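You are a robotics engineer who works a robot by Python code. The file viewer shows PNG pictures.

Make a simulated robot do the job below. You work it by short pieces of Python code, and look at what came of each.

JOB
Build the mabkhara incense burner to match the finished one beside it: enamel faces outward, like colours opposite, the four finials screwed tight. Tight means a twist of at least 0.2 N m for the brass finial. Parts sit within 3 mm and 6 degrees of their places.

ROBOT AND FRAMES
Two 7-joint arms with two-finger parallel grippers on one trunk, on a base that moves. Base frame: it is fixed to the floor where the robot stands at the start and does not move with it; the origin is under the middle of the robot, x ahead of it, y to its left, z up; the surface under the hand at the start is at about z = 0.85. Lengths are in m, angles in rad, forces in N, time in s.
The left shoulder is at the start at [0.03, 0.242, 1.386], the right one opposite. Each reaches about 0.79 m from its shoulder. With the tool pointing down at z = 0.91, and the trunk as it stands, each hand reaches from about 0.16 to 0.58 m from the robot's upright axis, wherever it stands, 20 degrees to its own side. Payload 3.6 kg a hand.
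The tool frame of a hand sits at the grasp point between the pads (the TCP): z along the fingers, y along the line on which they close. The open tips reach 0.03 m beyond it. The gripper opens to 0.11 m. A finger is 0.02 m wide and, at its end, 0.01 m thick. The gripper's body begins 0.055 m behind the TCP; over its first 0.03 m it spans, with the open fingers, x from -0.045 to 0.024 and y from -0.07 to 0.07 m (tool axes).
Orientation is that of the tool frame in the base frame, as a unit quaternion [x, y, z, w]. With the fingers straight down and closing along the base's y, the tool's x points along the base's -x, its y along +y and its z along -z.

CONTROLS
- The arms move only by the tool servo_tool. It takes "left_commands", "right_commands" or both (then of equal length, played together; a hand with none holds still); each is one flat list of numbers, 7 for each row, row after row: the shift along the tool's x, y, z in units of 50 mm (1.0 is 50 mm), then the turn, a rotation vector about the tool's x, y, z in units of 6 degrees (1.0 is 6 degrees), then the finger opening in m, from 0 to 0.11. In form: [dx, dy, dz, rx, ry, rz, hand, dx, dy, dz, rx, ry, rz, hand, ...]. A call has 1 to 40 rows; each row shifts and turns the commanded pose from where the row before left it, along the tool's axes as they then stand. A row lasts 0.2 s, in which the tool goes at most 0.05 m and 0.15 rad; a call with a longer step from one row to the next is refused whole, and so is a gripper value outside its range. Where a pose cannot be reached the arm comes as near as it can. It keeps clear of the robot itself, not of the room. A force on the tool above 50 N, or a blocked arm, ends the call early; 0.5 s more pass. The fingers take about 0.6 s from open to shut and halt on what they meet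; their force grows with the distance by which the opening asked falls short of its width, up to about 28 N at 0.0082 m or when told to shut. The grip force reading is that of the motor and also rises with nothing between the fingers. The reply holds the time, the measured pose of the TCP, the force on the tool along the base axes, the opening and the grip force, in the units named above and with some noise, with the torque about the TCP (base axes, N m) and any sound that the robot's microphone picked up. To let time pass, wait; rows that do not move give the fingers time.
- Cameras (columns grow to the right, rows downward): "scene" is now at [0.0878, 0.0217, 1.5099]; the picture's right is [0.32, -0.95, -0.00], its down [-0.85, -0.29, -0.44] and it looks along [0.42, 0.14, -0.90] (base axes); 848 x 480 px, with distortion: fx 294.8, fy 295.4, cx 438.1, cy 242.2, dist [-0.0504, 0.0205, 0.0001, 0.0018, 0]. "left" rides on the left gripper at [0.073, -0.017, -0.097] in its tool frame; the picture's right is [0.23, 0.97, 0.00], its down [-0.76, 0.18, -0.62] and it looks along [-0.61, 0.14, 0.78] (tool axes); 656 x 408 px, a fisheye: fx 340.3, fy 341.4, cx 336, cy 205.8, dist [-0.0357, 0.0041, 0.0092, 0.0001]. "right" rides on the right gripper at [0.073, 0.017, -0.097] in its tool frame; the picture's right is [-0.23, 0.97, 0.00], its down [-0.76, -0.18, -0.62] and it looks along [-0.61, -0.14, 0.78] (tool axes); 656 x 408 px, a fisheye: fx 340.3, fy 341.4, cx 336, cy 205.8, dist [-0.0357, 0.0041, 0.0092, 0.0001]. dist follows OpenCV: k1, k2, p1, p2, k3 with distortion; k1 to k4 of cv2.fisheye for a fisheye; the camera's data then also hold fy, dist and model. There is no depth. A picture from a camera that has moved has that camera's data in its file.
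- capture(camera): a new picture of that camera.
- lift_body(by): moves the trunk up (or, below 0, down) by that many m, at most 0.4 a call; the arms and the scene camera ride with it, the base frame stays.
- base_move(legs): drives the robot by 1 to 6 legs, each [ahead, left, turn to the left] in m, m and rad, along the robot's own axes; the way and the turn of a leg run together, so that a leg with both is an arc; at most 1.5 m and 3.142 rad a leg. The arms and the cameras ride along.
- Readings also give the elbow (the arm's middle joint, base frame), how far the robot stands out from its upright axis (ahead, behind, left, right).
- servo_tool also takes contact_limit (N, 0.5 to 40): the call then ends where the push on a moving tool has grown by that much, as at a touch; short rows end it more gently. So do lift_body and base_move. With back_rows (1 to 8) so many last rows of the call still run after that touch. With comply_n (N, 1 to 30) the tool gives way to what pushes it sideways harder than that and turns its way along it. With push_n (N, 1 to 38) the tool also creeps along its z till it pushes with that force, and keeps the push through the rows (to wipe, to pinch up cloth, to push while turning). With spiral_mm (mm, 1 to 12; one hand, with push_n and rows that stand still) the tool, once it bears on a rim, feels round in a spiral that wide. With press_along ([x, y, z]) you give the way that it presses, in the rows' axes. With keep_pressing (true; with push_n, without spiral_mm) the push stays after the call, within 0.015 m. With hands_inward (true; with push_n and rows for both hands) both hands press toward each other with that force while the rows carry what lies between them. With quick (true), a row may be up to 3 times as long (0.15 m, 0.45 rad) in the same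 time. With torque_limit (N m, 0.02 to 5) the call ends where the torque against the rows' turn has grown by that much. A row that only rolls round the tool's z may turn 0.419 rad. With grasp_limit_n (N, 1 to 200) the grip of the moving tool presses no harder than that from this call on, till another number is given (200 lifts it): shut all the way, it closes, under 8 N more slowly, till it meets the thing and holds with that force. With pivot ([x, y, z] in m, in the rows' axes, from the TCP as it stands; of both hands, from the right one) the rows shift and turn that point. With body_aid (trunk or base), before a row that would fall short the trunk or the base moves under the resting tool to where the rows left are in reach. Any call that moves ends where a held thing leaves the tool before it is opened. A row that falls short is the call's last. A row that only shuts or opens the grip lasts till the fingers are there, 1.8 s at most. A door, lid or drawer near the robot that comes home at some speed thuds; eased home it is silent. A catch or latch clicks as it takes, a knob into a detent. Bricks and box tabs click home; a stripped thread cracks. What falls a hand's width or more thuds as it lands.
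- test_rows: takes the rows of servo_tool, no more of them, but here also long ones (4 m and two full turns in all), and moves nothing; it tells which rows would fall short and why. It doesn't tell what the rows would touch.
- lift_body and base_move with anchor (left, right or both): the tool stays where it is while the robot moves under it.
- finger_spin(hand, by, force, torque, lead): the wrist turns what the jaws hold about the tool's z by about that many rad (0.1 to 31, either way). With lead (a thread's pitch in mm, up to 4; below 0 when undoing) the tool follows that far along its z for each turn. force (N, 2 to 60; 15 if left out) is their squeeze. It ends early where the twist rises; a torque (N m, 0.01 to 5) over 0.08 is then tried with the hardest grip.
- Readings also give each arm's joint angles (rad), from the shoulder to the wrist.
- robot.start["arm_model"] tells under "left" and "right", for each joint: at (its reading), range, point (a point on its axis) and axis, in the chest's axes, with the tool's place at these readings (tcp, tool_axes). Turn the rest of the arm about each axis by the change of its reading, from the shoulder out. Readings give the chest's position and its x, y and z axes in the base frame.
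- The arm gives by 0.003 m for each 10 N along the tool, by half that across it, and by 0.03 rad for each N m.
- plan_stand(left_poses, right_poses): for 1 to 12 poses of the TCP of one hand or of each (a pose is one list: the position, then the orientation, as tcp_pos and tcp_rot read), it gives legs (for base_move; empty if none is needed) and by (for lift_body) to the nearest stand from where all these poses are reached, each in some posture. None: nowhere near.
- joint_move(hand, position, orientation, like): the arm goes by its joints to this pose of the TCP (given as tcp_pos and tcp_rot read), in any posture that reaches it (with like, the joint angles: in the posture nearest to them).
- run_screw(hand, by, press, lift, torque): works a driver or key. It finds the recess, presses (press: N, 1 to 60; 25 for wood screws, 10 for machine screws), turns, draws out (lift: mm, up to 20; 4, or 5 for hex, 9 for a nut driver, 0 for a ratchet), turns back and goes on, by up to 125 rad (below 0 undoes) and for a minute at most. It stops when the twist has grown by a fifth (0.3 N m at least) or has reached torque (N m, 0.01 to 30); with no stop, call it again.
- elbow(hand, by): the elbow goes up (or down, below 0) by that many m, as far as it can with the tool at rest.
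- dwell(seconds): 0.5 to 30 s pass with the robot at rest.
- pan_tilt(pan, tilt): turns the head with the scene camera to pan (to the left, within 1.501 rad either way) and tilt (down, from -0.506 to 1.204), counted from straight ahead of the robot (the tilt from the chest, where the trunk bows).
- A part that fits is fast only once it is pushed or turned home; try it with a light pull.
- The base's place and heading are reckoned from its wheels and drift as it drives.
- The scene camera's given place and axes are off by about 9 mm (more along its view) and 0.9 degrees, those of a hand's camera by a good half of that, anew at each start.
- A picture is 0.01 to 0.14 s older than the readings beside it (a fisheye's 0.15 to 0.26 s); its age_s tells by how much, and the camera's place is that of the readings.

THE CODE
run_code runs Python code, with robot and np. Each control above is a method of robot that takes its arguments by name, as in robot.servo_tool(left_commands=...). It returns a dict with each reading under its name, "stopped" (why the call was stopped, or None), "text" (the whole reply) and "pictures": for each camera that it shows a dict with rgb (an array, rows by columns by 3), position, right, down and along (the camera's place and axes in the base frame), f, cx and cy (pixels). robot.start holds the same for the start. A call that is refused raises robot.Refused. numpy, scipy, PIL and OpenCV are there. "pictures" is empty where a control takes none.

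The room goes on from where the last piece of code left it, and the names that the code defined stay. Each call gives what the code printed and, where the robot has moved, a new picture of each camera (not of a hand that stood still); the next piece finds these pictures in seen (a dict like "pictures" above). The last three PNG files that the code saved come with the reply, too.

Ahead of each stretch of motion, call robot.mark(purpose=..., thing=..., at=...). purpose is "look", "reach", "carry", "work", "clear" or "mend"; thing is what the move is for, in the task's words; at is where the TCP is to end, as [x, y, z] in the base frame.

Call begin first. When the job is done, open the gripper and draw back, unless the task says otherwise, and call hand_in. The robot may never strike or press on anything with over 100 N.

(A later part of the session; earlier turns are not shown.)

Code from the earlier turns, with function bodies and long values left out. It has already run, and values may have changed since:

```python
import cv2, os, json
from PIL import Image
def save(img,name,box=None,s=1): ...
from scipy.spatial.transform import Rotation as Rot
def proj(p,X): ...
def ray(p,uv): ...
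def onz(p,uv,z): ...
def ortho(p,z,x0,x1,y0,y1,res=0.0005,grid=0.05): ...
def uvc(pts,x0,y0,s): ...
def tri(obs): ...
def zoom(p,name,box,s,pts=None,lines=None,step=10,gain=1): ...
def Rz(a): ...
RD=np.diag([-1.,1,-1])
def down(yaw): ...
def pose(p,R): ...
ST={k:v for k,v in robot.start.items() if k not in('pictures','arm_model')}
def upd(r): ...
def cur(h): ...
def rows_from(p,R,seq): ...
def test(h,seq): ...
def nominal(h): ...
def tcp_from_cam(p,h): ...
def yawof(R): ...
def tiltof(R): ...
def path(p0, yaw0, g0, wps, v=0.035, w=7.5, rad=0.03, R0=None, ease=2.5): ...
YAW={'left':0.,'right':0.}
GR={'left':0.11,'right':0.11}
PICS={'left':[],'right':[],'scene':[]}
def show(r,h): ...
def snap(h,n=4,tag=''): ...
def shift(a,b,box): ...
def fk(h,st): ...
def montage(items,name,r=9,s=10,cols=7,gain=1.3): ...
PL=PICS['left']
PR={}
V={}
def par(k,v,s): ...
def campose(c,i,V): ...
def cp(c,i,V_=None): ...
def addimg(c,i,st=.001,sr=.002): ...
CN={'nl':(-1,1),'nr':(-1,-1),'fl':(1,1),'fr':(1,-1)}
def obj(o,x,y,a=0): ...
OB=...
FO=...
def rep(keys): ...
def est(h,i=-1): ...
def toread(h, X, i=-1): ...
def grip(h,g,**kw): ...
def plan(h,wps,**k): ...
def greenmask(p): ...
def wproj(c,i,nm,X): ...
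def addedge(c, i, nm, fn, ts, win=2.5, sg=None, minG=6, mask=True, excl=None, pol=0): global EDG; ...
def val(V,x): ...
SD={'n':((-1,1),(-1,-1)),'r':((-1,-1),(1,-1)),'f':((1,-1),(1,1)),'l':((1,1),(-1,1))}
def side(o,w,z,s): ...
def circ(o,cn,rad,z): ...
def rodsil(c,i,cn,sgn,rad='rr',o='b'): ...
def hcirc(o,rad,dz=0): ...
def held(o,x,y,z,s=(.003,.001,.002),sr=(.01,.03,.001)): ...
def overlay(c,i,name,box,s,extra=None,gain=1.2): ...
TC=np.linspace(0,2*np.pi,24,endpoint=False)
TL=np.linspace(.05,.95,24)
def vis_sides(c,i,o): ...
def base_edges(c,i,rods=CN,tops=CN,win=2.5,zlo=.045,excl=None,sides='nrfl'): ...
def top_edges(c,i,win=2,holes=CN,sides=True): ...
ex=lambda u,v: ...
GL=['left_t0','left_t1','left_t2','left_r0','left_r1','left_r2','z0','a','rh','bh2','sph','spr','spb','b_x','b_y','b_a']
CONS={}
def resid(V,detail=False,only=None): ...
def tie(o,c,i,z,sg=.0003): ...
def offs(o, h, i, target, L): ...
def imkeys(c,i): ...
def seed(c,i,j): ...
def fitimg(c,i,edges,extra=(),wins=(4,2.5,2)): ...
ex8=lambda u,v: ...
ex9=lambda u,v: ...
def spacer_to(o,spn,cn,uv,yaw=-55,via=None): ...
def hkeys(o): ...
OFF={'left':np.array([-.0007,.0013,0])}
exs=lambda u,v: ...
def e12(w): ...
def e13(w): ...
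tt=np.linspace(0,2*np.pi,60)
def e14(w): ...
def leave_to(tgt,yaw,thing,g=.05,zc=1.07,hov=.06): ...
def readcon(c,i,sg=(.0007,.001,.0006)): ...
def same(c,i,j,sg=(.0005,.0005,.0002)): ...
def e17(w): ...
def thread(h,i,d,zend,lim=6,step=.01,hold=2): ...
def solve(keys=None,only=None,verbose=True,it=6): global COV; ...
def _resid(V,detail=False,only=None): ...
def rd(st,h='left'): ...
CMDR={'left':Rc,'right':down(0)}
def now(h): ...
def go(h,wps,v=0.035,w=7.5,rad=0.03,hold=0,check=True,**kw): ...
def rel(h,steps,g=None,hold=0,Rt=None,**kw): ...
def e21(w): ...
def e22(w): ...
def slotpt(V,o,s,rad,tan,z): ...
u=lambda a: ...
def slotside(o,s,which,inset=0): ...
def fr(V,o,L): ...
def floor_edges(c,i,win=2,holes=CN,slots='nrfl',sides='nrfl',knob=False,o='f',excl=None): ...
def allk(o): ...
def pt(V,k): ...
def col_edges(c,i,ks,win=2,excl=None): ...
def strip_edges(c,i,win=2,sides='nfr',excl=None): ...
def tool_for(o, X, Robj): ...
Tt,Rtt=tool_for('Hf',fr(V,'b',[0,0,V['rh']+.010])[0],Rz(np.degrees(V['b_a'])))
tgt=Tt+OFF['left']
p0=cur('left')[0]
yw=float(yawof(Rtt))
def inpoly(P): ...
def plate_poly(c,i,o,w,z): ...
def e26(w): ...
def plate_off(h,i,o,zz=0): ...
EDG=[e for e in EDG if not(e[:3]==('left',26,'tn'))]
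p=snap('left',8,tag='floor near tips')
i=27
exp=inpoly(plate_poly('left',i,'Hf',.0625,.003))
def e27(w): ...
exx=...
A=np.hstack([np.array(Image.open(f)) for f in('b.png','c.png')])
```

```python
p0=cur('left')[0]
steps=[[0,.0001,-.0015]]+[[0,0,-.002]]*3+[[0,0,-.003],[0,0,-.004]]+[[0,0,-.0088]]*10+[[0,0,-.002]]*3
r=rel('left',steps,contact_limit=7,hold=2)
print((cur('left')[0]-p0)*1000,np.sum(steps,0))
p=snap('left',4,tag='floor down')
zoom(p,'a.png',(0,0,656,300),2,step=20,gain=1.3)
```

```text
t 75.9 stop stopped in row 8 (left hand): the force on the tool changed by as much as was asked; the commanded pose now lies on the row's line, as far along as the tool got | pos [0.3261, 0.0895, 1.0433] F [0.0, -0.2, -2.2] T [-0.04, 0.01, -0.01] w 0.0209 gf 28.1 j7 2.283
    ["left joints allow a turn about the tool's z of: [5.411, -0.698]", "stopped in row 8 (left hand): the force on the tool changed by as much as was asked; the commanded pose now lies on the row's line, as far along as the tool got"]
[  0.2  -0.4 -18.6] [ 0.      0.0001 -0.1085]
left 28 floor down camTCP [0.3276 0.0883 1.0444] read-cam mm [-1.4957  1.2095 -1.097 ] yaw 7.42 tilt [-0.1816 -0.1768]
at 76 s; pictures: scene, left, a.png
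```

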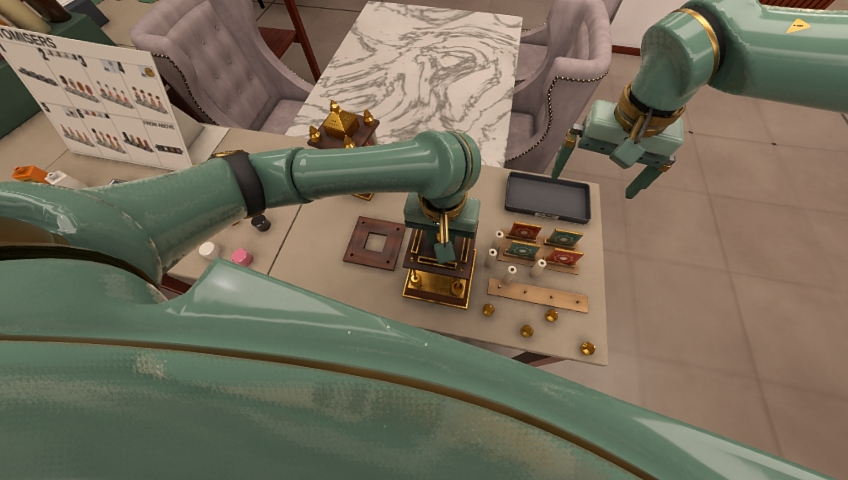

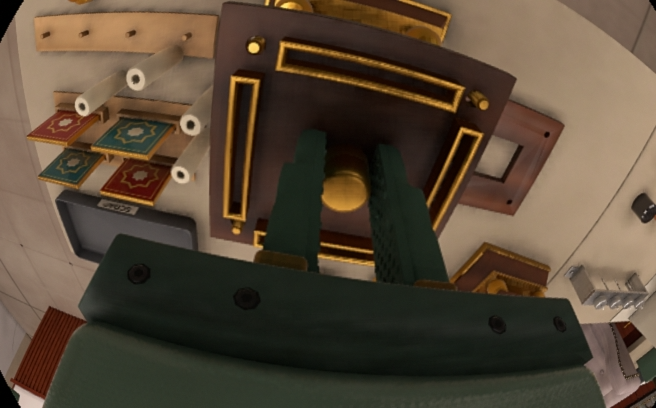

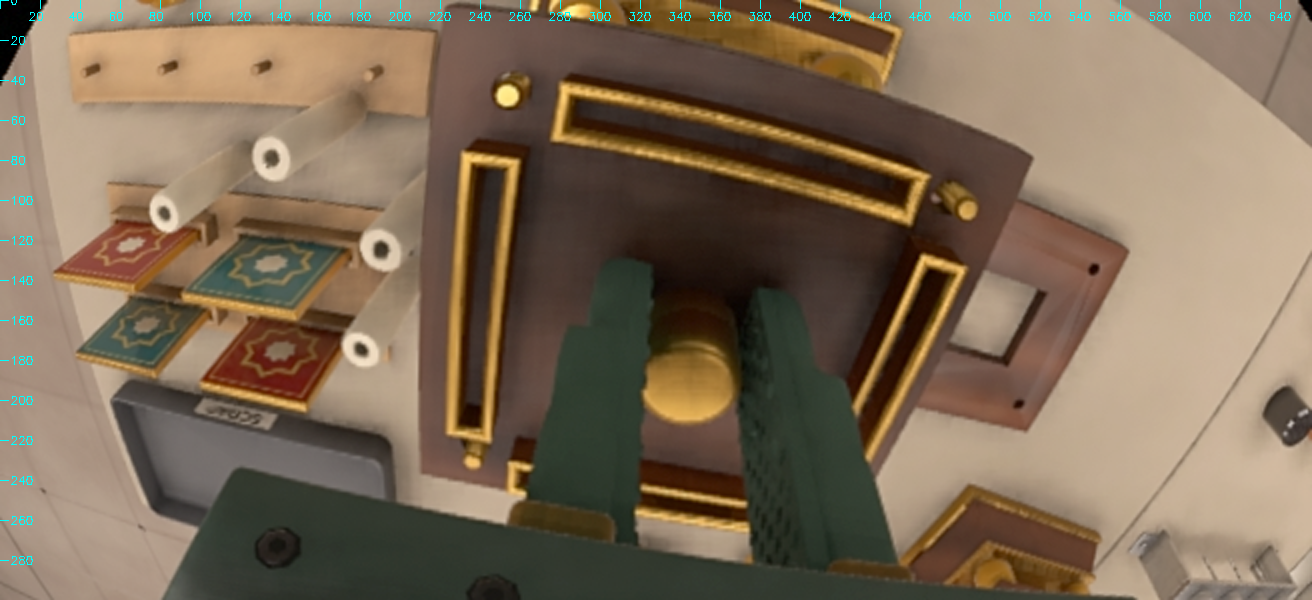

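```python
i=28;seed('left',i,27);readcon('left',i)
OB[('left',i)]={'rt_nr':(253.5,47),'rt_nl':(483,103.5),'rt_fr':(236,230.3)}
solve(imkeys('left',i),only={('left',i)})
del OB[('left',i)]
def e28(w):
    col_edges('left',i,['c1','c2','c3','c4'],win=w,excl=exp)
    for s in 'fl': addedge('left',i,'t'+s,side('t','ts','tt',s),TL,w,excl=exp)
    for k in('nl','fl'): addedge('left',i,'th'+k,circ('t',k,'thr','tt'),TC[::2],1.5,sg=.25)
    for s in 'nl': addedge('left',i,'b2'+s,side('b','bs2','bh2',s),TL,1.5,excl=exp)
    for k in('nr','nl','fr'): addedge('left',i,'rtop'+k,circ('b',k,'rtr','rh'),TC[::2],1.5,sg=.15)
    floor_edges('left',i,holes=[],sides='rl',slots='nrl',win=2,o='Hf')
fitimg('left',i,e28,wins=(3,2,2))
D,ang,cH=plate_off('left',i,'Hf')
exx=[('w',circ('b',k,'rtr','rh')(V,tt)) for k in CN]+[('H',circ('Hf',k,'fhr','ft')(V,tt)) for k in CN]
ims=[]
for b in((235,25,280,65),(455,80,500,120),(215,205,260,245)):
    overlay('left',i,'a.png',b,10,extra=exx);A=np.array(Image.open('a.png'));zoom(PL[i],'a.png',b,10,gain=1.6);ims.append(np.vstack([A,np.array(Image.open('a.png'))]))
save(np.hstack(ims),'a.png')
print([x for x in resid(V,True,only={('left',i)}) if x[2][0]=='H' and abs(x[3][0])>.3])
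```

```text
rms 0.66 med 0.49 prior chi2 1.8
rms 0.91 med 0.46 prior chi2 2.7
rms 0.91 med 0.47 prior chi2 2.7
left#28_t0=0.04±0.04  left#28_t1=1.07±0.04  left#28_t2=-1.47±0.06  left#28_r0=0.07±0.02  left#28_r1=-0.00±0.03  left#28_r2=0.01±0.02
T [ 327.6323   89.3653 1042.9271] read-T [-1.5323  0.1347  0.3729]
per hole [[-1.0346  0.8601 15.3624]
 [-1.2252  0.8354 15.5555]
 [-1.0098  0.6701 15.1192]
 [-1.2004  0.6453 15.3123]] 
mean [-1.1175  0.7527 15.3374] yaw -0.11968963709175794
[('left', 28, 'Hffl', array([ 0.3294,  0.1404, 17.    ])), ('left', 28, 'Hfslni1', array([0.5714, 0.7592, 7.    ])), ('left', 28, 'Hfslnp1', array([-0.98 ,  0.098,  5.   ])), ('left', 28, 'Hfslnm1', array([0.44, 0.32, 5.  ])), ('left', 28, 'Hfslro0', array([-0.3917,  0.266 , 12.    ])), ('left', 28, 'Hfslrp0', array([-0.44  ,  0.2871,  5.    ])), ('left', 28, 'Hfsllo1', array([-0.3778,  0.3425,  9.    ])), ('left', 28, 'Hfslli1', array([-0.6143,  0.2997,  7.    ]))]
at 76 s; pictures: a.png
```

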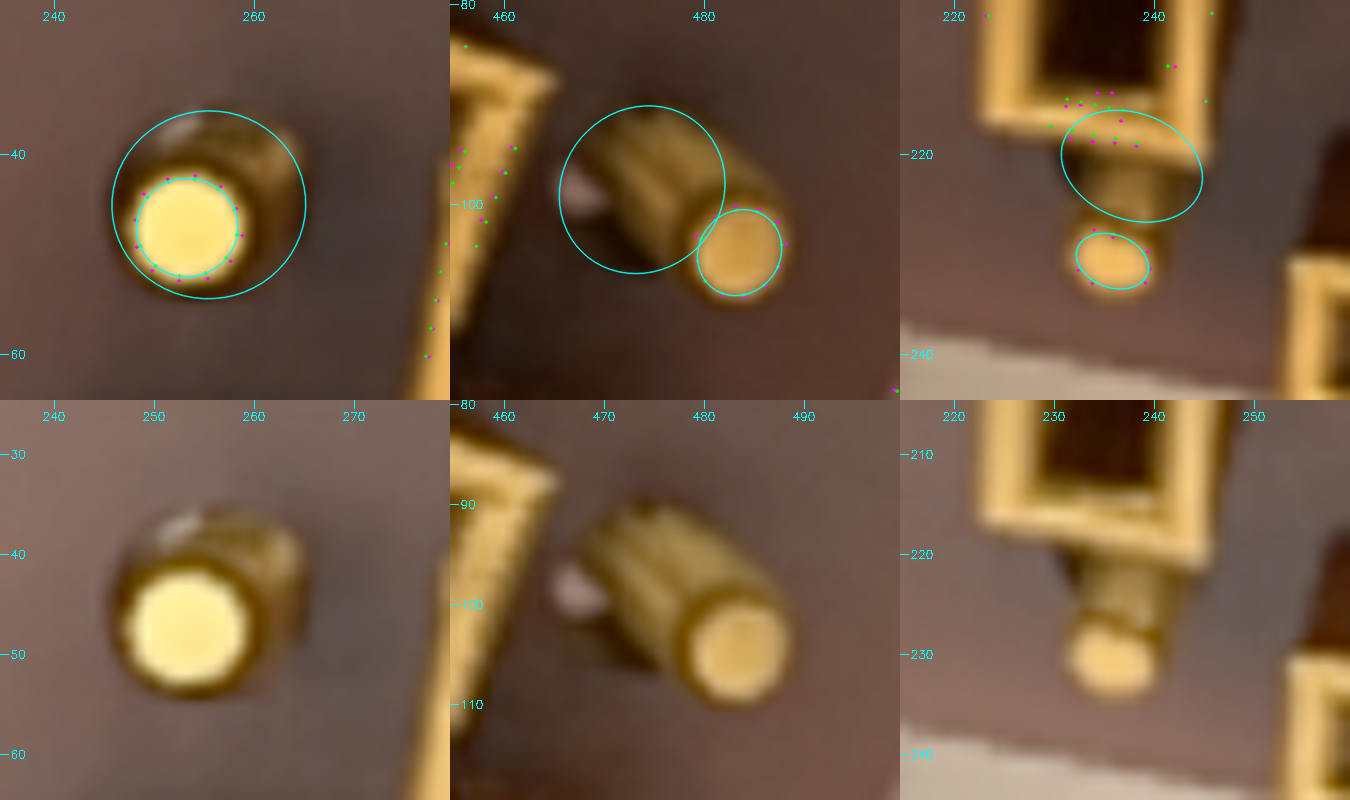

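```python
p0=cur('left')[0]
steps=[[-.0011,.00075,.0002],[0,0,-.001],[0,0,-.002],[0,0,-.003],[0,0,-.004]]+[[0,0,-.0075]]*10+[[0,0,-.002]]*3
r=rel('left',steps,contact_limit=8,hold=2)
print((cur('left')[0]-p0)*1000,np.sum(steps,0))
p=snap('left',4,tag='floor down')
zoom(p,'a.png',(0,0,656,300),2,step=20,gain=1.3)
```

```text
t 81.3 stop stopped in row 20 (left hand): the force on the tool changed by as much as was asked; the commanded pose now lies on the row's line, as far along as the tool got | pos [0.3252, 0.0906, 0.9561] F [-0.1, -0.7, -1.2] T [-0.01, 0.02, -0.02] w 0.0209 gf 27.8 j7 1.991
    ['left_mean force: [0.36, 2.12, 7.35]', 'right_mean force: [-0.92, 0.2, 0.56]', "left joints allow a turn about the tool's z of: [5.061, -1.047]", "stopped in row 20 (left hand): the force on the tool changed by as much as was asked; the commanded pose now lies on the row's line, as far along as the tool got"]
[ -0.9   1.1 -87.2] [-0.0011  0.0008 -0.0908]
left 29 floor down camTCP [0.3254 0.0909 0.9557] read-cam mm [-0.2147 -0.3402  0.376 ] yaw 7.45 tilt [-0.1631 -0.1669]
at 81 s; pictures: scene, left, a.png
```

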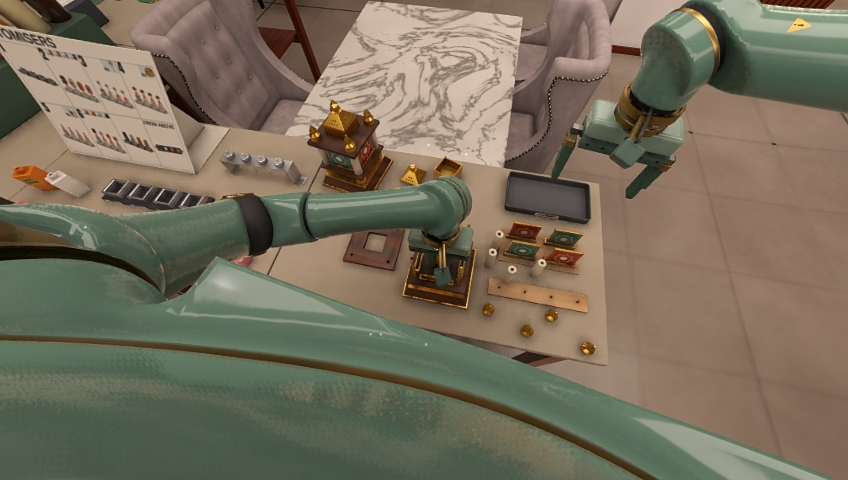

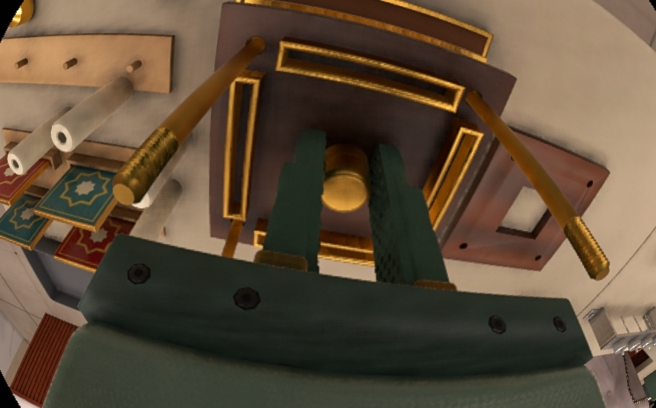

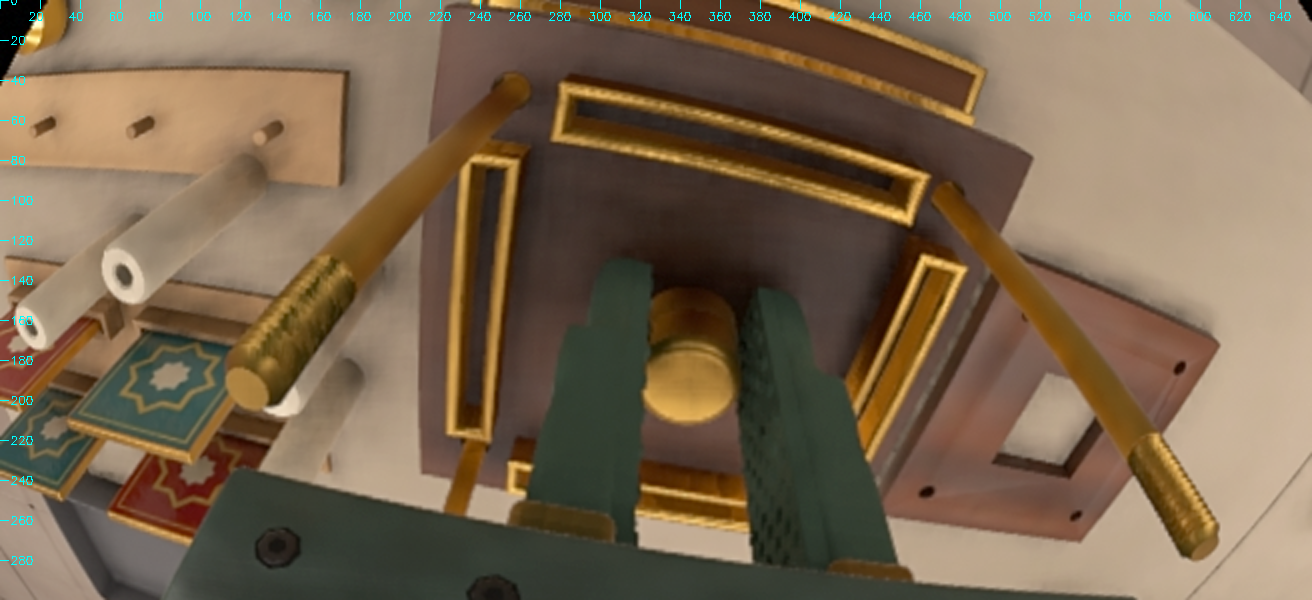

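```python
def go2(wl,wr,delay=0,hold=2,**k):
    a=plan('left',wl,**k);b=[0,0,0,0,0,0,GR['right']]*delay+plan('right',wr,**k)
    n=max(len(a),len(b))//7+hold
    a+=[0,0,0,0,0,0,wl[-1][2]]*(n-len(a)//7);b+=[0,0,0,0,0,0,wr[-1][2]]*(n-len(b)//7)
    t=robot.test_rows(left_commands=a,right_commands=b)['text']
    if 'every row is in reach' not in t: raise Exception(t)
    r=upd(robot.servo_tool(left_commands=a,right_commands=b))
    for h,w in(('left',wl),('right',wr)):
        YAW[h]=w[-1][1];GR[h]=w[-1][2];CMDR[h]=down(YAW[h]);show(r,h)
    return r
# keep the seated plate's pose for later
i=29;seed('left',i,28);readcon('left',i)
for k in imkeys('left',i): V[k]=0
OB[('left',i)]={'rt_nr':(123.5,193.5),'rt_nl':(599.5,273),'th_nl':(589.7,183.3),'th_fl':(538,257.5),'th_fr':(463,245.5),'c3':(61.5,136.7)}
solve(imkeys('left',i),only={('left',i)})
T,Rt=est('left',i);print('plate underside',(T+Rt@fr(V,'Hf',[0,0,0])[0]-fr(V,'b',[0,0,0])[0])*1000)
p0=cur('left')[0]
robot.mark(purpose='clear',thing='floor plate',at=[0.345,0.38,1.03])
grip('left',0.042)
c2=pt(V,'c2');OFF['right']=np.zeros(3)
robot.mark(purpose='reach',thing='white column',at=[float(c2[0]),float(c2[1]),0.932])
r=go2([(np.r_[p0[:2],1.03],7.3,.042),([0.345,0.38,1.03],7.3,.06)],[([c2[0]+.01,c2[1]-.02,1.08],-35,.04),([c2[0],c2[1],1.0],-45,.04)],delay=4,rad=.04)
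p=snap('right',6,tag='hover c2')
zoom(p,'a.png',(0,0,656,300),2,step=20,gain=1.3)
```

```text
rms 0.68 med 0.33 prior chi2 3.3
plate underside [-0.7106 -0.1211 66.3046]
t 81.8 stop None | pos [0.3256, 0.0906, 0.9558] F [-0.1, 0.3, 0.3] T [0.03, -0.02, 0.0] w 0.0418 gf 0.0 j7 1.99
    ['left_mean force: [0.01, 0.03, -0.04]', 'right_mean force: [0.3, 0.19, -0.12]', "left joints allow a turn about the tool's z of: [5.061, -1.047]"]
t 84.9 stop None | pos [0.3423, 0.379, 1.0296] F [0.7, 0.0, 0.4] T [0.0, -0.01, 0.0] w 0.0599 gf 0.0 j7 1.281
    ['left_mean force: [0.2, -0.33, -0.29]', 'right_mean force: [-0.12, 0.02, -0.14]', "left joints allow a turn about the tool's z of: [4.189, -1.571]", "right joints allow a turn about the tool's z of: [4.712, -1.745]"]
t 84.9 stop None | pos [0.3872, -0.0086, 0.9989] F [0.0, 0.5, 0.3] T [-0.02, -0.01, -0.01] w 0.0399 gf 0.1 j7 -1.37
    ['left_mean force: [0.2, -0.33, -0.29]', 'right_mean force: [-0.12, 0.02, -0.14]', "left joints allow a turn about the tool's z of: [4.189, -1.571]", "right joints allow a turn about the tool's z of: [4.712, -1.745]"]
right 2 hover c2 camTCP [ 0.3865 -0.0084  0.9989] read-cam mm [ 0.7469 -0.2377 -0.015 ] yaw -44.94 tilt [ 0.1406 -0.1056]
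at 85 s; pictures: scene, right, left, a.png
```

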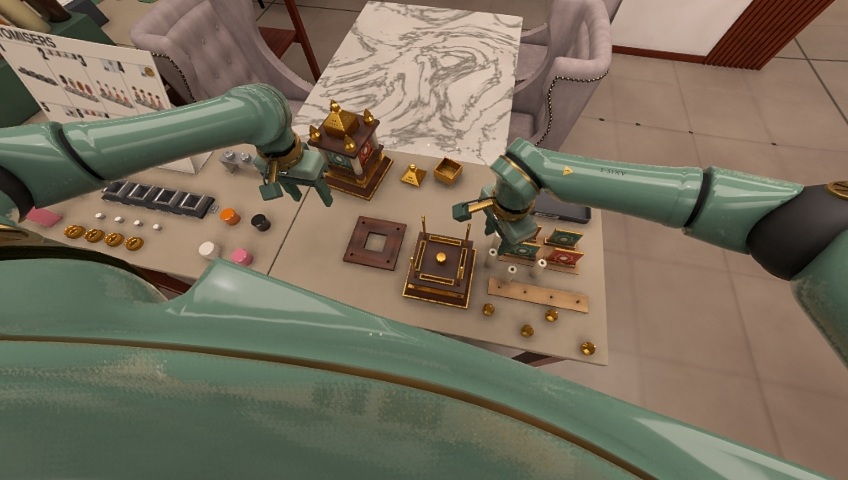

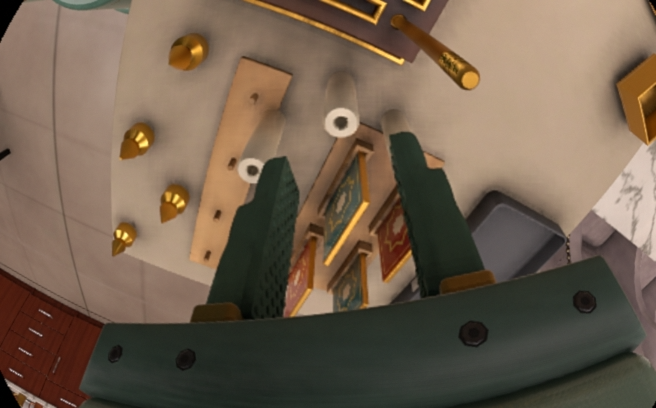

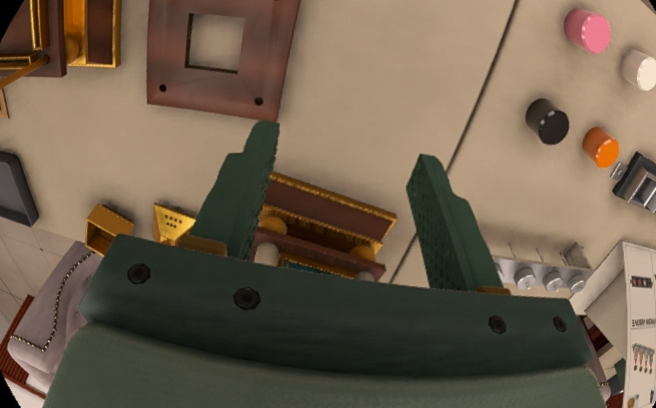

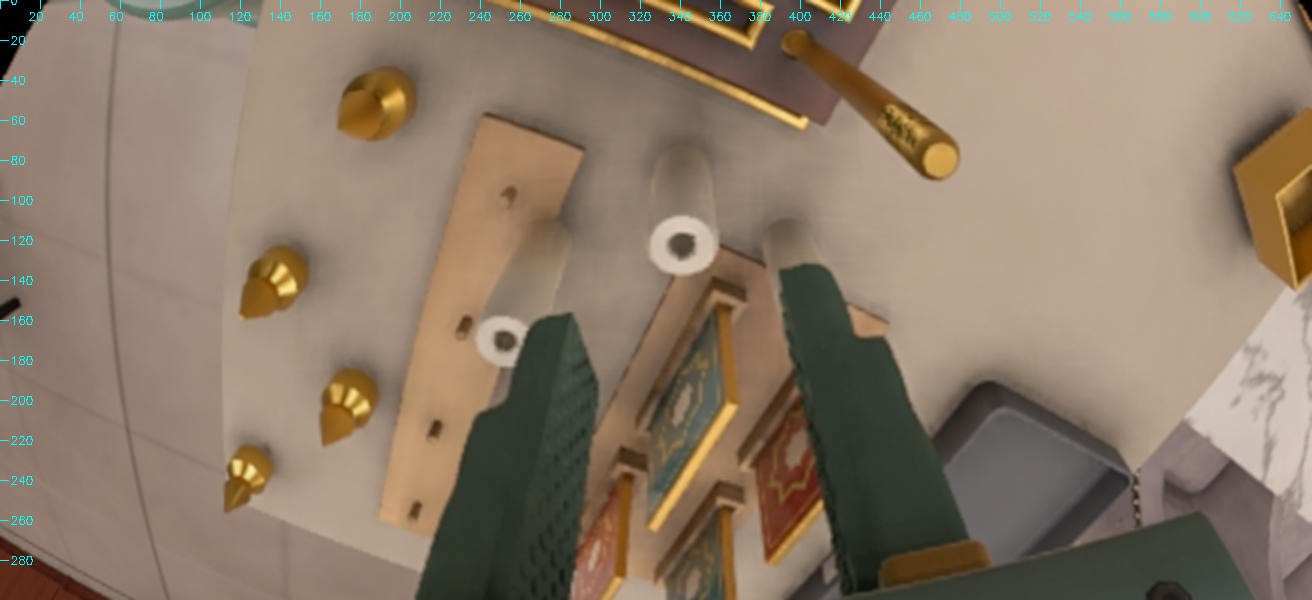

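```python
PRt=PICS['right']
addimg('right',0);addimg('right',2);readcon('right',0);readcon('right',2)
FO[('right',0)]={'L':(212.5,174.5),'L2':(228,208),'R':(474,121)}
FO[('right',2)]={'L':(285,156.3),'L2':(299,190),'R':(389,133.7)}
OB[('right',0)]={'c1':(449.7,16.2),'strip_fr':(221.3,13.6),'lid_nr':(593.5,80.7),'lid_fr':(590.3,116.5),'lid_nl':(620.7,81.5)}
OB[('right',2)]={'c2':(340.7,122),'c3':(252.3,170.3),'rt_fr':(469.5,79.5),'strip_nl':(242,57),'strip_fl':(292.5,75),'strip_nr':(189.5,259.5),'fin1':(169,64),'fin2':(120.5,158.5),'fin3':(161,222),'fin4':(112.5,255),'b1_fr':(403,64.5)}
montage([(f'{i} {k}',PRt[i],v) for i in(0,2) for D_ in (FO,OB) for k,v in D_[('right',i)].items()],'a.png',cols=8,r=8,gain=1.5)
solve()
RL=['right_t0','right_t1','right_t2','right_r0','right_r1','right_r2','right_ro0','right_ro1','right_ro2']
rep(RL+imkeys('right',0)+imkeys('right',2))
for d in resid(V,True,only={('right',0),('right',2)}): print(d[1:])
```

```text
rms 0.7 med 0.31 prior chi2 91.9
right_t0=-2.33±0.40  right_t1=-1.73±0.36  right_t2=7.48±0.57  right_r0=0.34±0.12  right_r1=0.48±0.12  right_r2=0.21±0.11  right_ro0=-0.61±0.61  right_ro1=-0.25±0.77  right_ro2=-0.58±0.63  right#0_t0=-0.32±0.61  right#0_t1=0.00±0.66  right#0_t2=1.12±0.64  right#0_r0=0.03±0.10  right#0_r1=-0.01±0.10  right#0_r2=-0.02±0.10  right#2_t0=1.32±0.36  right#2_t1=-0.41±0.36  right#2_t2=0.54±0.54  right#2_r0=-0.01±0.10  right#2_r1=0.09±0.10  right#2_r2=0.03±0.09
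(0, 'c1', array([ 1.0128, -1.0298]))
(0, 'strip_fr', array([-0.6382,  0.5061]))
(0, 'lid_nr', array([1.2477, 0.0137]))
(0, 'lid_fr', array([-0.9954,  0.2999]))
(0, 'lid_nl', array([-0.09  ,  0.2522]))
(2, 'c2', array([-0.2544, -0.1437]))
(2, 'c3', array([1.421 , 0.7357]))
(2, 'rt_fr', array([0.3096, 0.0008]))
(2, 'strip_nl', array([-0.0445,  0.0581]))
(2, 'strip_fl', array([-0.9628,  0.1221]))
(2, 'strip_nr', array([ 0.4765, -0.3618]))
(2, 'fin1', array([ 0.1152, -0.2325]))
(2, 'fin2', array([-0.6885,  0.0888]))
(2, 'fin3', array([0.1571, 0.0429]))
(2, 'fin4', array([ 0.3589, -0.379 ]))
(2, 'b1_fr', array([-1.6284,  0.1275]))
(0, 'L', array([-0.9805, -0.6664]))
(0, 'L2', array([ 0.3696, -0.7851]))
(0, 'R', array([-0.8556, -0.4138]))
(2, 'L', array([ 0.9265, -0.4505]))
(2, 'L2', array([0.4332, 2.9044]))
(2, 'R', array([-0.3772,  1.0478]))
at 85 s; pictures: a.png
```

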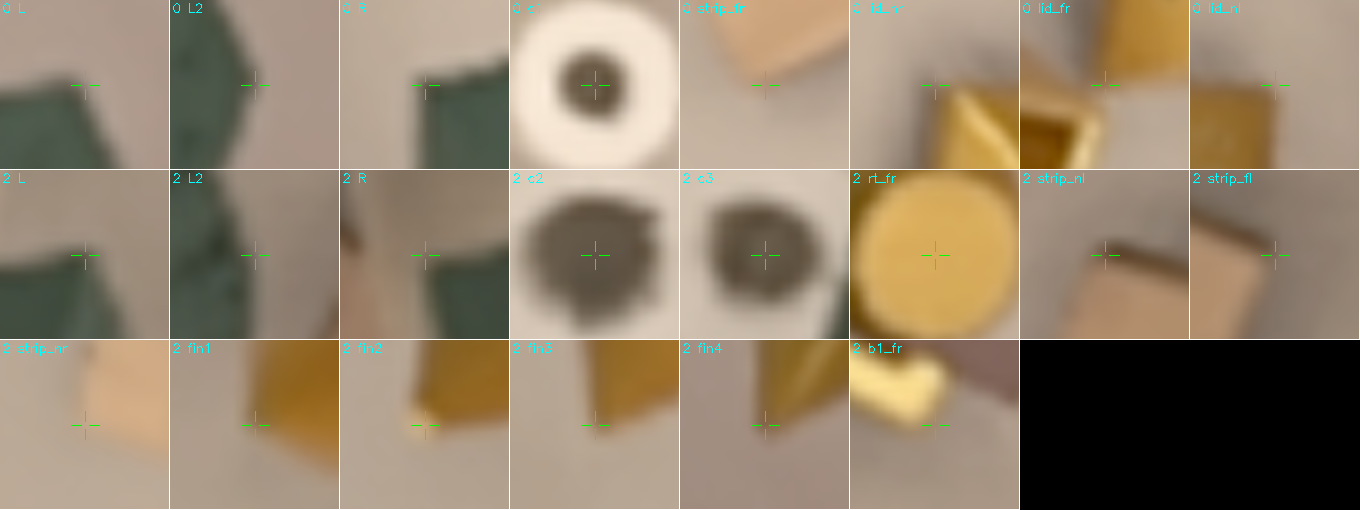

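```python
FO[('right',0)]={'L':(211.8,173.5),'L2':(228.4,207.7),'R':(473,120.3)}
FO[('right',2)]={'L':(285.5,155.3),'L2':(298.9,192.5),'R':(388.8,134.2)}
OB[('right',2)].update({'b1_fr':(401.5,64.8),'strip_fl':(292,74.8)});OB[('right',0)].update({'lid_nr':(594.5,80.7),'lid_fr':(589.7,116.6)})
col_edges('right',2,['c2','c3']);col_edges('right',0,['c1'])
base_edges('right',2,rods=['fr'],tops=['fr'],sides='',zlo=.08);addedge('right',2,'b1r',side('b','bs','bh1','r'),TL,1.5)
solve();rep(RL+imkeys('right',2)+['c1_x','c1_y','c2_x','c2_y','c3_x','c3_y','c4_x','c4_y','ch','cr'])
T,Rt=est('right',2);c2=pt(V,'c2');print(T,Rt.T@(c2-T),Rt.T@(pt(V,'rt_fr')-T))
tgt=toread('right',c2+[0,0,.008],2)
r=go('right',[(tgt+[0,0,.035],-45,.036),(tgt,-45,.036)],hold=2,v=.025)
p=snap('right',4,tag='at c2')
zoom(p,'a.png',(200,0,560,320),3,step=20,gain=1.3)
```

```text
rms 0.7 med 0.31 prior chi2 95.1
right_t0=-2.48±0.37  right_t1=-1.57±0.31  right_t2=7.21±0.54  right_r0=0.39±0.10  right_r1=0.55±0.11  right_r2=0.17±0.10  right_ro0=-0.58±0.60  right_ro1=-0.40±0.77  right_ro2=-0.11±0.61  right#2_t0=1.60±0.33  right#2_t1=-0.53±0.34  right#2_t2=-0.29±0.45  right#2_r0=-0.07±0.10  right#2_r1=0.13±0.10  right#2_r2=0.06±0.09  c1_x=436.68±0.39  c1_y=-13.67±0.34  c2_x=388.33±0.35  c2_y=-10.19±0.32  c3_x=361.05±0.36  c3_y=-62.75±0.36  c4_x=398.05±0.41  c4_y=-117.96±0.43  ch=72.91±0.36  cr=8.87±0.03
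[ 0.388  -0.0089  0.9986] [-0.0009 -0.0006  0.0747] [ 0.0456  0.0387 -0.0211]
t 86.7 stop None | pos [0.3879, -0.009, 0.9327] F [-0.3, -0.5, -0.4] T [0.0, 0.0, 0.01] w 0.0358 gf 0.0 j7 -1.391
    ['left_mean force: [0.03, 0.15, -0.23]', 'right_mean force: [-0.16, -0.21, -0.17]', "right joints allow a turn about the tool's z of: [4.712, -1.745]"]
right 3 at c2 camTCP [ 0.3873 -0.0098  0.931 ] read-cam mm [0.5805 0.7856 1.7422] yaw -44.94 tilt [ 0.1816 -0.1183]
at 87 s; pictures: scene, right, a.png
```

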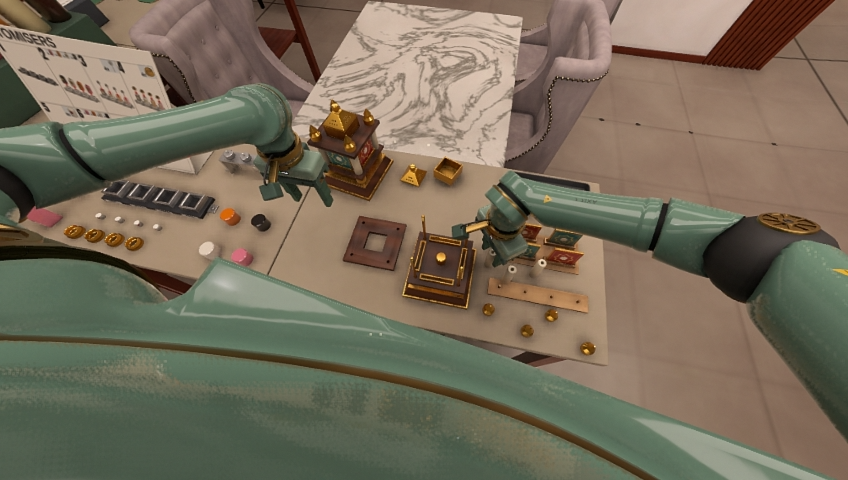

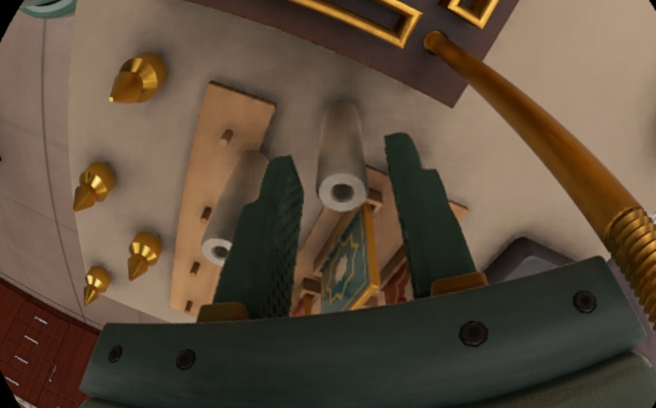

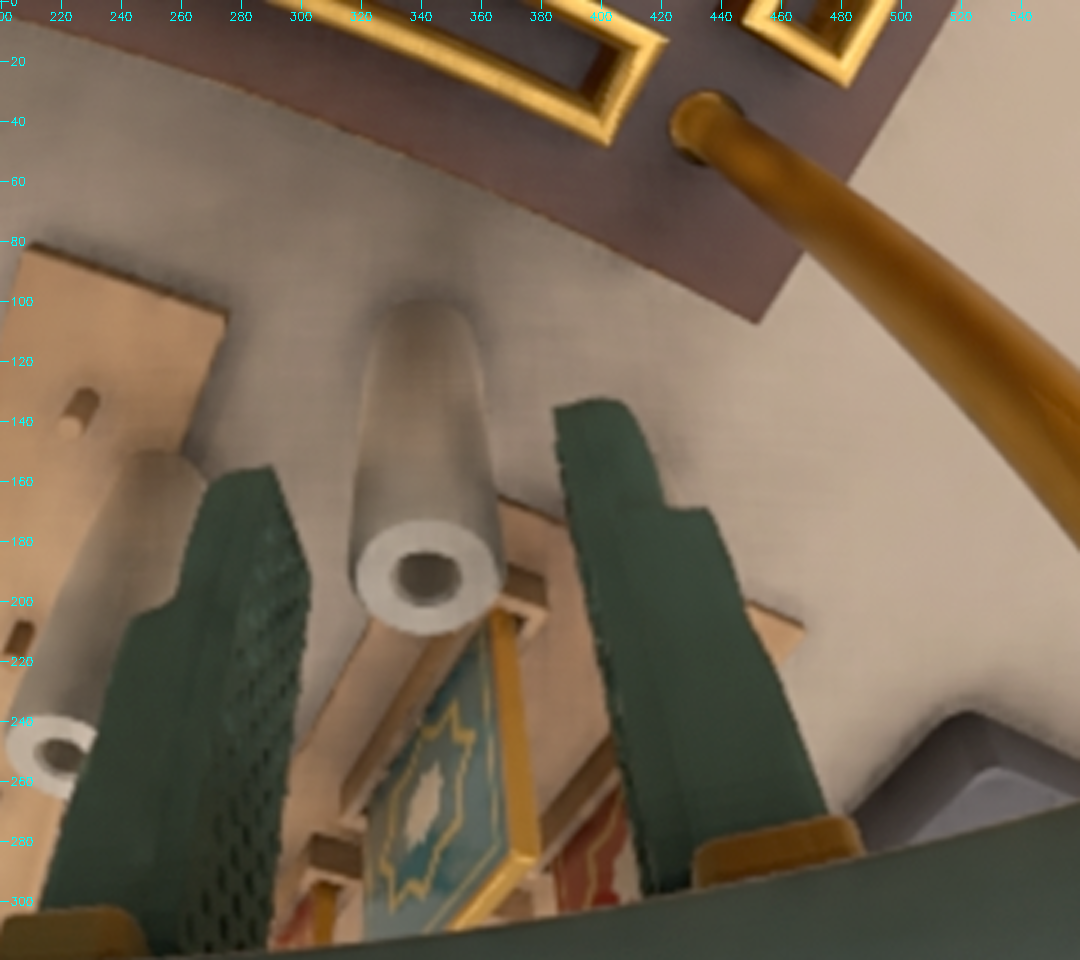

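```python
obj('F',V['b_x']-.0005,V['b_y'],np.degrees(V['b_a']));par('F_x',V['b_x'],.001);par('F_y',V['b_y'],.001);par('F_a',V['b_a'],.01);par('Fz',.066,.001)
_fr2=fr
def fr(V,o,L):
    X=_fr2(V,o,L)
    if o=='F': X=X+[0,0,V['Fz']]
    if o=='U': X=X+[0,0,V['Uz']]
    return X
def colsil(c,i,o,sgn):
    C,R,T,Rt=campose(c,i,V);Cl=Rt.T@(C-T)
    d=(np.array([V[o+'_X'],V[o+'_Y']])-Cl[:2]);D=np.linalg.norm(d);d/=D;k=V['cr']/D
    e=np.r_[sgn*np.array([-d[1],d[0]])*np.sqrt(1-k*k)-k*d,0]
    return lambda V,t:(np.c_[0*t,0*t,t]+e*V['cr2'])@Rot.from_rotvec([V[o+'_r0'],V[o+'_r1'],0]).as_matrix().T+[V[o+'_X'],V[o+'_Y'],V[o+'_Z']]
par('cr2',.009,.001)
def hcol_edges(i,o,w=2,bottom=False):
    addedge('right',i,'H'+o+'o',hcirc(o,'cr'),TC,w,mask=False);addedge('right',i,'H'+o+'i',hcirc(o,'cb'),TC,min(w,3),mask=False)
i=3;addimg('right',i);readcon('right',i)
OB[('right',i)]={'c2':(341.7,192.3),'c3':(220.3,251.3),'strip_nl':(208,82.5),'strip_fl':(275.5,106),'fin1':(109.5,101),'fin2':(74,211),'fin3':(134.5,279.5),'fin4':(85,305)}
FO[('right',i)]={'L':(290.5,154.7),'R':(384.2,135.5),'L2':(303.5,192)}
solve(imkeys('right',i),only={('right',i)})
def e3(w):
    base_edges('right',i,rods=['fr'],tops=[],sides='',zlo=.08,win=w);floor_edges('right',i,o='F',holes=[],slots='rf',sides='rf',win=w,excl=lambda u,v:abs((v-42)-(u-436)*.8)<22 and u>420)
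    col_edges('right',i,['c2'],win=w)
fitimg('right',i,e3,wins=(3,2,2),extra=['F_x','F_y','F_a','Fz'])
solve();rep(RL+['F_x','F_y','F_a','Fz','b_x','b_y','b_a','ch','cr'])
def column_to(o,cn_obj,cn,yaw,gap=.015,zc=1.04,ia=None):
    ia=len(PRt)-1
    grip('right',0.0);w=ST['right_gripper_width'];assert 0.014<w<0.021,w
    p=snap('right',4,tag='gripped '+o);ig=len(PRt)-1;seed('right',ig,ia);readcon('right',ig);same('right',ia,ig,(.0003,.0003,.0002))
    CONS[f'samer{ig}']=(('right',ig),lambda V:Rot.from_matrix(campose('right',ia,V)[3].T@campose('right',ig,V)[3]).as_rotvec()/.0007)
    T,Rt=est('right',ia);X=Rt.T@(pt(V,cn_obj)-T);print('in hand before',X*1000)
    held(o,X[0],0,X[2],sr=(.005,.01,.001));tie(o,'right',ig,'ch')
    for w in(5,2.5):
        hcol_edges(ig,o,w);solve(hkeys(o)+imkeys('right',ig)+['cb'],only={('right',ig)})
    rep(hkeys(o)+['cb'])
    tgt=pt(V,'rt_'+cn)+[0,0,gap]-down(yaw)@[V[o+'_X'],V[o+'_Y'],V[o+'_Z']+V['ch']]+OFF['right']
    robot.mark(purpose='carry',thing='white column',at=[float(tgt[0]),float(tgt[1]),1.005])
    p0=cur('right')[0];dd=tgt-p0;dd[2]=0;L=np.linalg.norm(dd);u=dd/L
    wps=[(np.r_[p0[:2],tgt[2]+.012],YAW['right'],0),(tgt+[0,0,.008]-u*.02,yaw,0),(tgt,yaw,0)]
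    go('right',wps,rad=.03,hold=2)
    p=snap('right',6,tag='over '+cn);return len(PRt)-1
OFF['right']=np.array([V['right_ro0'],V['right_ro1'],V['right_ro2']])
i=column_to('k1','c2','fl',-45)
zoom(PRt[i],'a.png',(150,0,560,300),3,step=20,gain=1.2)
```

```text
rms 2.14 med 0.92 prior chi2 6.9
rms 1.23 med 0.55 prior chi2 12.0
rms 1.22 med 0.54 prior chi2 12.4
right#3_t0=1.94±0.08  right#3_t1=-1.14±0.04  right#3_t2=1.39±0.14  right#3_r0=0.01±0.04  right#3_r1=0.04±0.08  right#3_r2=-0.26±0.06  F_x=331.84±0.16  F_y=90.56±0.08  F_a=7.08±0.10  Fz=65.78±0.25
T [389.2588 -10.923  932.3488] read-T [-1.3588  1.923   0.3512]
rms 0.71 med 0.31 prior chi2 106.2
right_t0=-2.61±0.32  right_t1=-1.42±0.25  right_t2=7.24±0.52  right_r0=0.42±0.08  right_r1=0.59±0.09  right_r2=0.27±0.09  right_ro0=-0.75±0.51  right_ro1=0.17±0.67  right_ro2=0.11±0.51  F_x=331.75±0.32  F_y=90.65±0.26  F_a=7.08±0.12  Fz=65.69±0.33  b_x=331.51±0.27  b_y=90.66±0.24  b_a=7.27±0.05  ch=72.83±0.35  cr=8.83±0.03
t 87.4 stop None | pos [0.3879, -0.0093, 0.933] F [-0.5, 0.0, 1.2] T [-0.02, 0.04, -0.02] w 0.0187 gf 28.2 j7 -1.393
    ['left_mean force: [-0.27, 0.09, 0.33]', 'right_mean force: [-0.14, 0.18, 0.51]', "right joints allow a turn about the tool's z of: [4.712, -1.745]"]
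right 4 gripped k1 camTCP [ 0.3872 -0.0102  0.9313] read-cam mm [0.6676 0.8639 1.6925] yaw -44.94 tilt [ 0.1327 -0.1038]
in hand before [ 1.1532 -0.1098  8.5329]
rms 1.33 med 0.42 prior chi2 8.2
rms 1.15 med 0.46 prior chi2 7.5
k1_X=-1.01±0.40  k1_Y=0.12±0.11  k1_Z=10.92±0.57  k1_r0=-0.01±0.24  k1_r1=0.44±0.34  cb=4.29±0.07
t 90.4 stop None | pos [0.3708, 0.1433, 1.1178] F [0.8, -0.3, -0.5] T [-0.01, -0.03, 0.01] w 0.0187 gf 28.2 j7 -1.377
    ['left_mean force: [0.02, 0.14, 0.54]', 'right_mean force: [0.03, 0.28, -0.25]', "right joints allow a turn about the tool's z of: [4.712, -1.745]"]
right 5 over fl camTCP [0.3695 0.1427 1.1166] read-cam mm [1.2531 0.6482 1.1627] yaw -44.95 tilt [ 0.148  -0.0311]
at 90 s; pictures: scene, right, a.png
```

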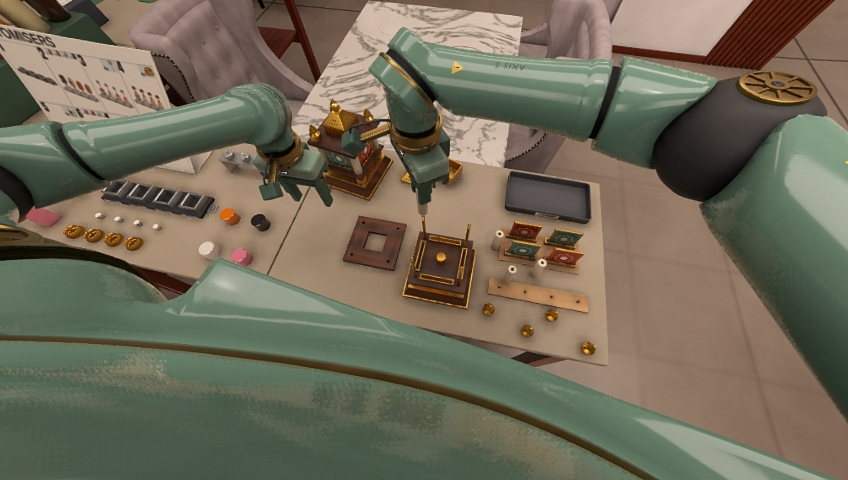

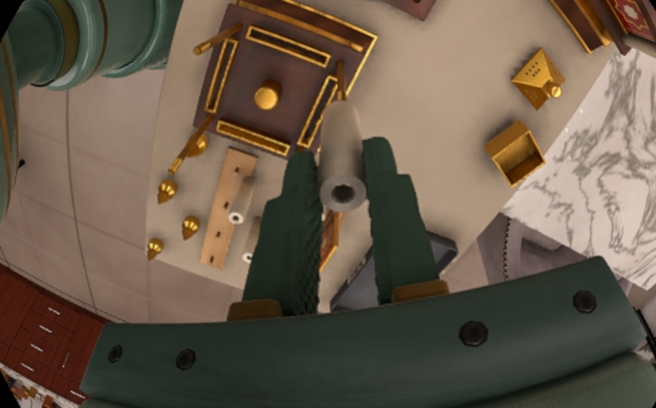

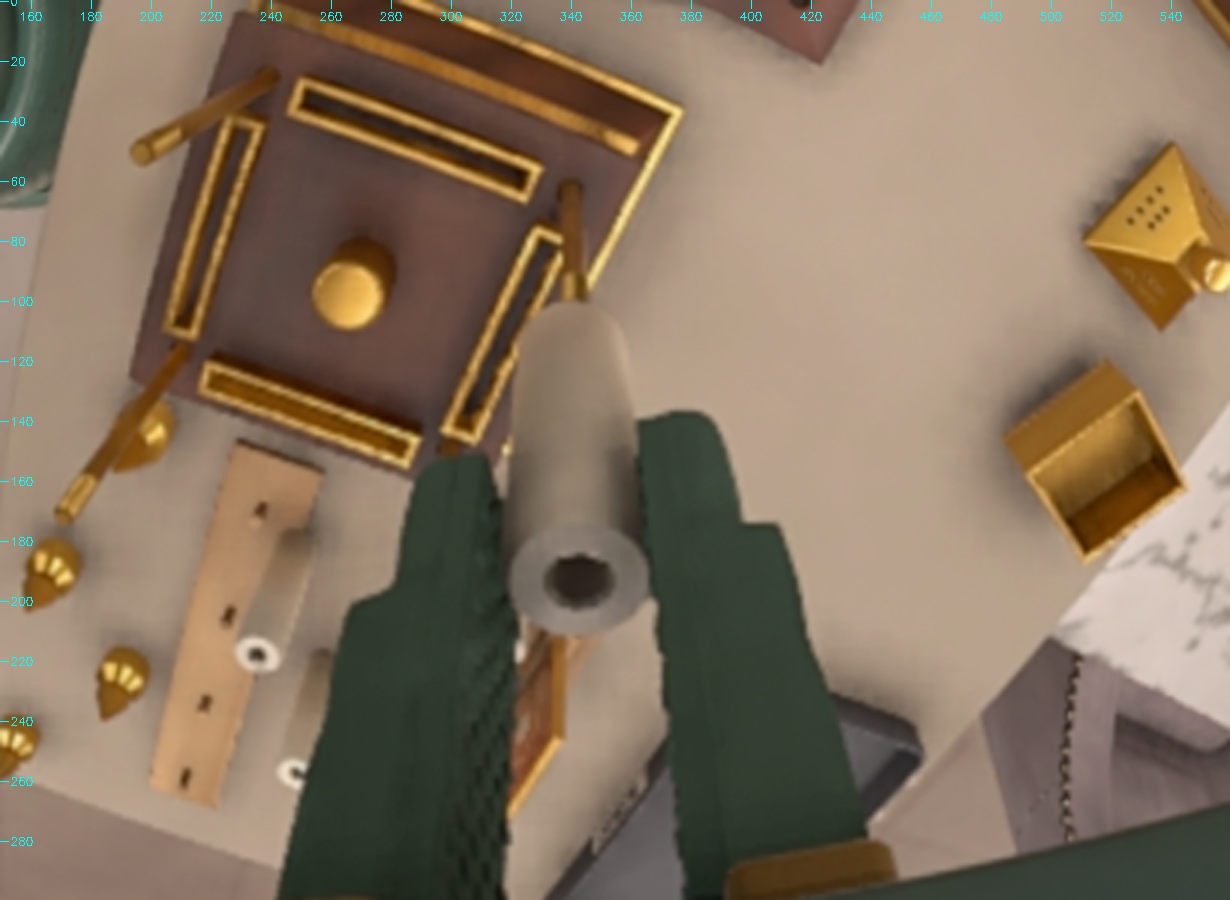

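```python
par('cr3',.0086,.001);par('cb',.004,.001)
def hcol_edges(i,o,w=2,full=False):
    addedge('right',i,'H'+o+'o',hcirc(o,'cr3'),TC,w,mask=False,excl=lambda u,v:abs(u-342.5)>19);addedge('right',i,'H'+o+'i',hcirc(o,'cb'),TC,min(w,3),mask=False)
    if full:
        for sg in(-1,1): addedge('right',i,f'H{o}s{sg}',colsil('right',i,o,sg),np.linspace(.04,.068,10),w,sg=.3)
        addedge('right',i,'H'+o+'b',hcirc(o,'cr4','ch'),np.radians(np.linspace(-50,75,16)),w,mask=False,sg=.3)
par('cr4',.009,.0007)
def held_from(o,cobj,ia):
    T,Rt=est('right',ia);X=Rt.T@(pt(V,cobj)-T);ax=Rt.T@[0,0,-1]
    held(o,X[0],0,X[2],s=(.001,.001,.0004),sr=(.004,.005,.001))
    V[o+'_r1']=ax[0];PR[o+'_r1']=(ax[0],.005);CONS.pop(o,None);print('from grasp',X*1000,np.degrees(ax[:2]))
for k in('samer4','sameright3','rdright4'): CONS.pop(k,None)
EDG=[e for e in EDG if not(e[0]=='right' and e[1]==4)]
held_from('k1','c2',3)
i=5;addimg('right',i);readcon('right',i)
for a,b in zip(imkeys('right',i),imkeys('right',2)): V[a]=V[b]
OB[('right',i)]={'rt_nl':(196.5,50.5),'rt_nr':(170.5,171.5),'b1_fl':(377,36.5),'c3':(235.3,217.7),'t_fr':(423,21.3),'lid_nr':(511,80),'lid_nl':(540.5,47),'fin2':(158,203.5),'fin3':(184,239.5)}
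solve(imkeys('right',i),only={('right',i)})
excol=lambda u,v:(316<u<368 and 97<v<214)
def e5(w):
    base_edges('right',i,rods=['fl','nl','nr'],tops=['nl','nr'],sides='',zlo=.08,win=w,excl=excol)
    floor_edges('right',i,o='F',holes=[],slots='nrl',sides='nr',win=w,excl=excol)
    addedge('right',i,'b1f',side('b','bs','bh1','f'),TL,1.5,excl=excol)
    hcol_edges(i,'k1',w,True)
fitimg('right',i,e5,wins=(3,2,2),extra=hkeys('k1')+['cr2','cr3','cr4','cb'])
solve();rep(RL+hkeys('k1')+['cr2','cr3','cr4','cb','ch']+imkeys('right',i))
d=offs('k1','right',i,pt(V,'rt_fl'),V['ch']);print(d*1000,est('right',i)[1].T@d*1000)
overlay('right',i,'a.png',(160,0,400,220),5,extra=[('w',circ('b','fl','rr','rh')(V,tt)),('H',hcirc('k1','cb','ch')(V,tt))])
```

```text
from grasp [ 1.1532 -0.1098  8.5329] [ 0.2026 -0.0288]
rms 0.95 med 0.44 prior chi2 7.4
rms 0.97 med 0.56 prior chi2 34.9
rms 0.95 med 0.57 prior chi2 36.8
right#5_t0=1.74±0.15  right#5_t1=-0.53±0.17  right#5_t2=1.01±0.16  right#5_r0=-0.19±0.05  right#5_r1=-0.25±0.05  right#5_r2=0.02±0.04  k1_X=0.59±0.27  k1_Y=0.38±0.09  k1_Z=8.74±0.37  k1_r0=1.11±0.09  k1_r1=-0.00±0.22  cr2=9.29±0.07  cr3=8.37±0.08  cr4=9.15±0.24  cb=4.14±0.06
T [ 371.2911  142.1212 1117.6472] read-T [-0.4911  1.1788  0.1528]
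rms 0.72 med 0.32 prior chi2 132.6
right_t0=-2.28±0.30  right_t1=-1.66±0.21  right_t2=6.94±0.48  right_r0=0.32±0.07  right_r1=0.50±0.07  right_r2=0.21±0.08  right_ro0=-0.64±0.44  right_ro1=0.52±0.58  right_ro2=0.25±0.46  k1_X=0.51±0.37  k1_Y=0.33±0.14  k1_Z=8.70±0.38  k1_r0=1.01±0.11  k1_r1=0.01±0.23  cr2=9.31±0.08  cr3=8.40±0.09  cr4=9.24±0.26  cb=4.16±0.07  ch=72.50±0.35  right#5_t0=1.86±0.29  right#5_t1=-0.49±0.32  right#5_t2=0.93±0.39  right#5_r0=-0.22±0.07  right#5_r1=-0.03±0.08  right#5_r2=-0.00±0.07
[  0.5646   0.6312 -16.7055] [ 0.1345  0.8592 16.7044]
at 90 s; pictures: a.png
```

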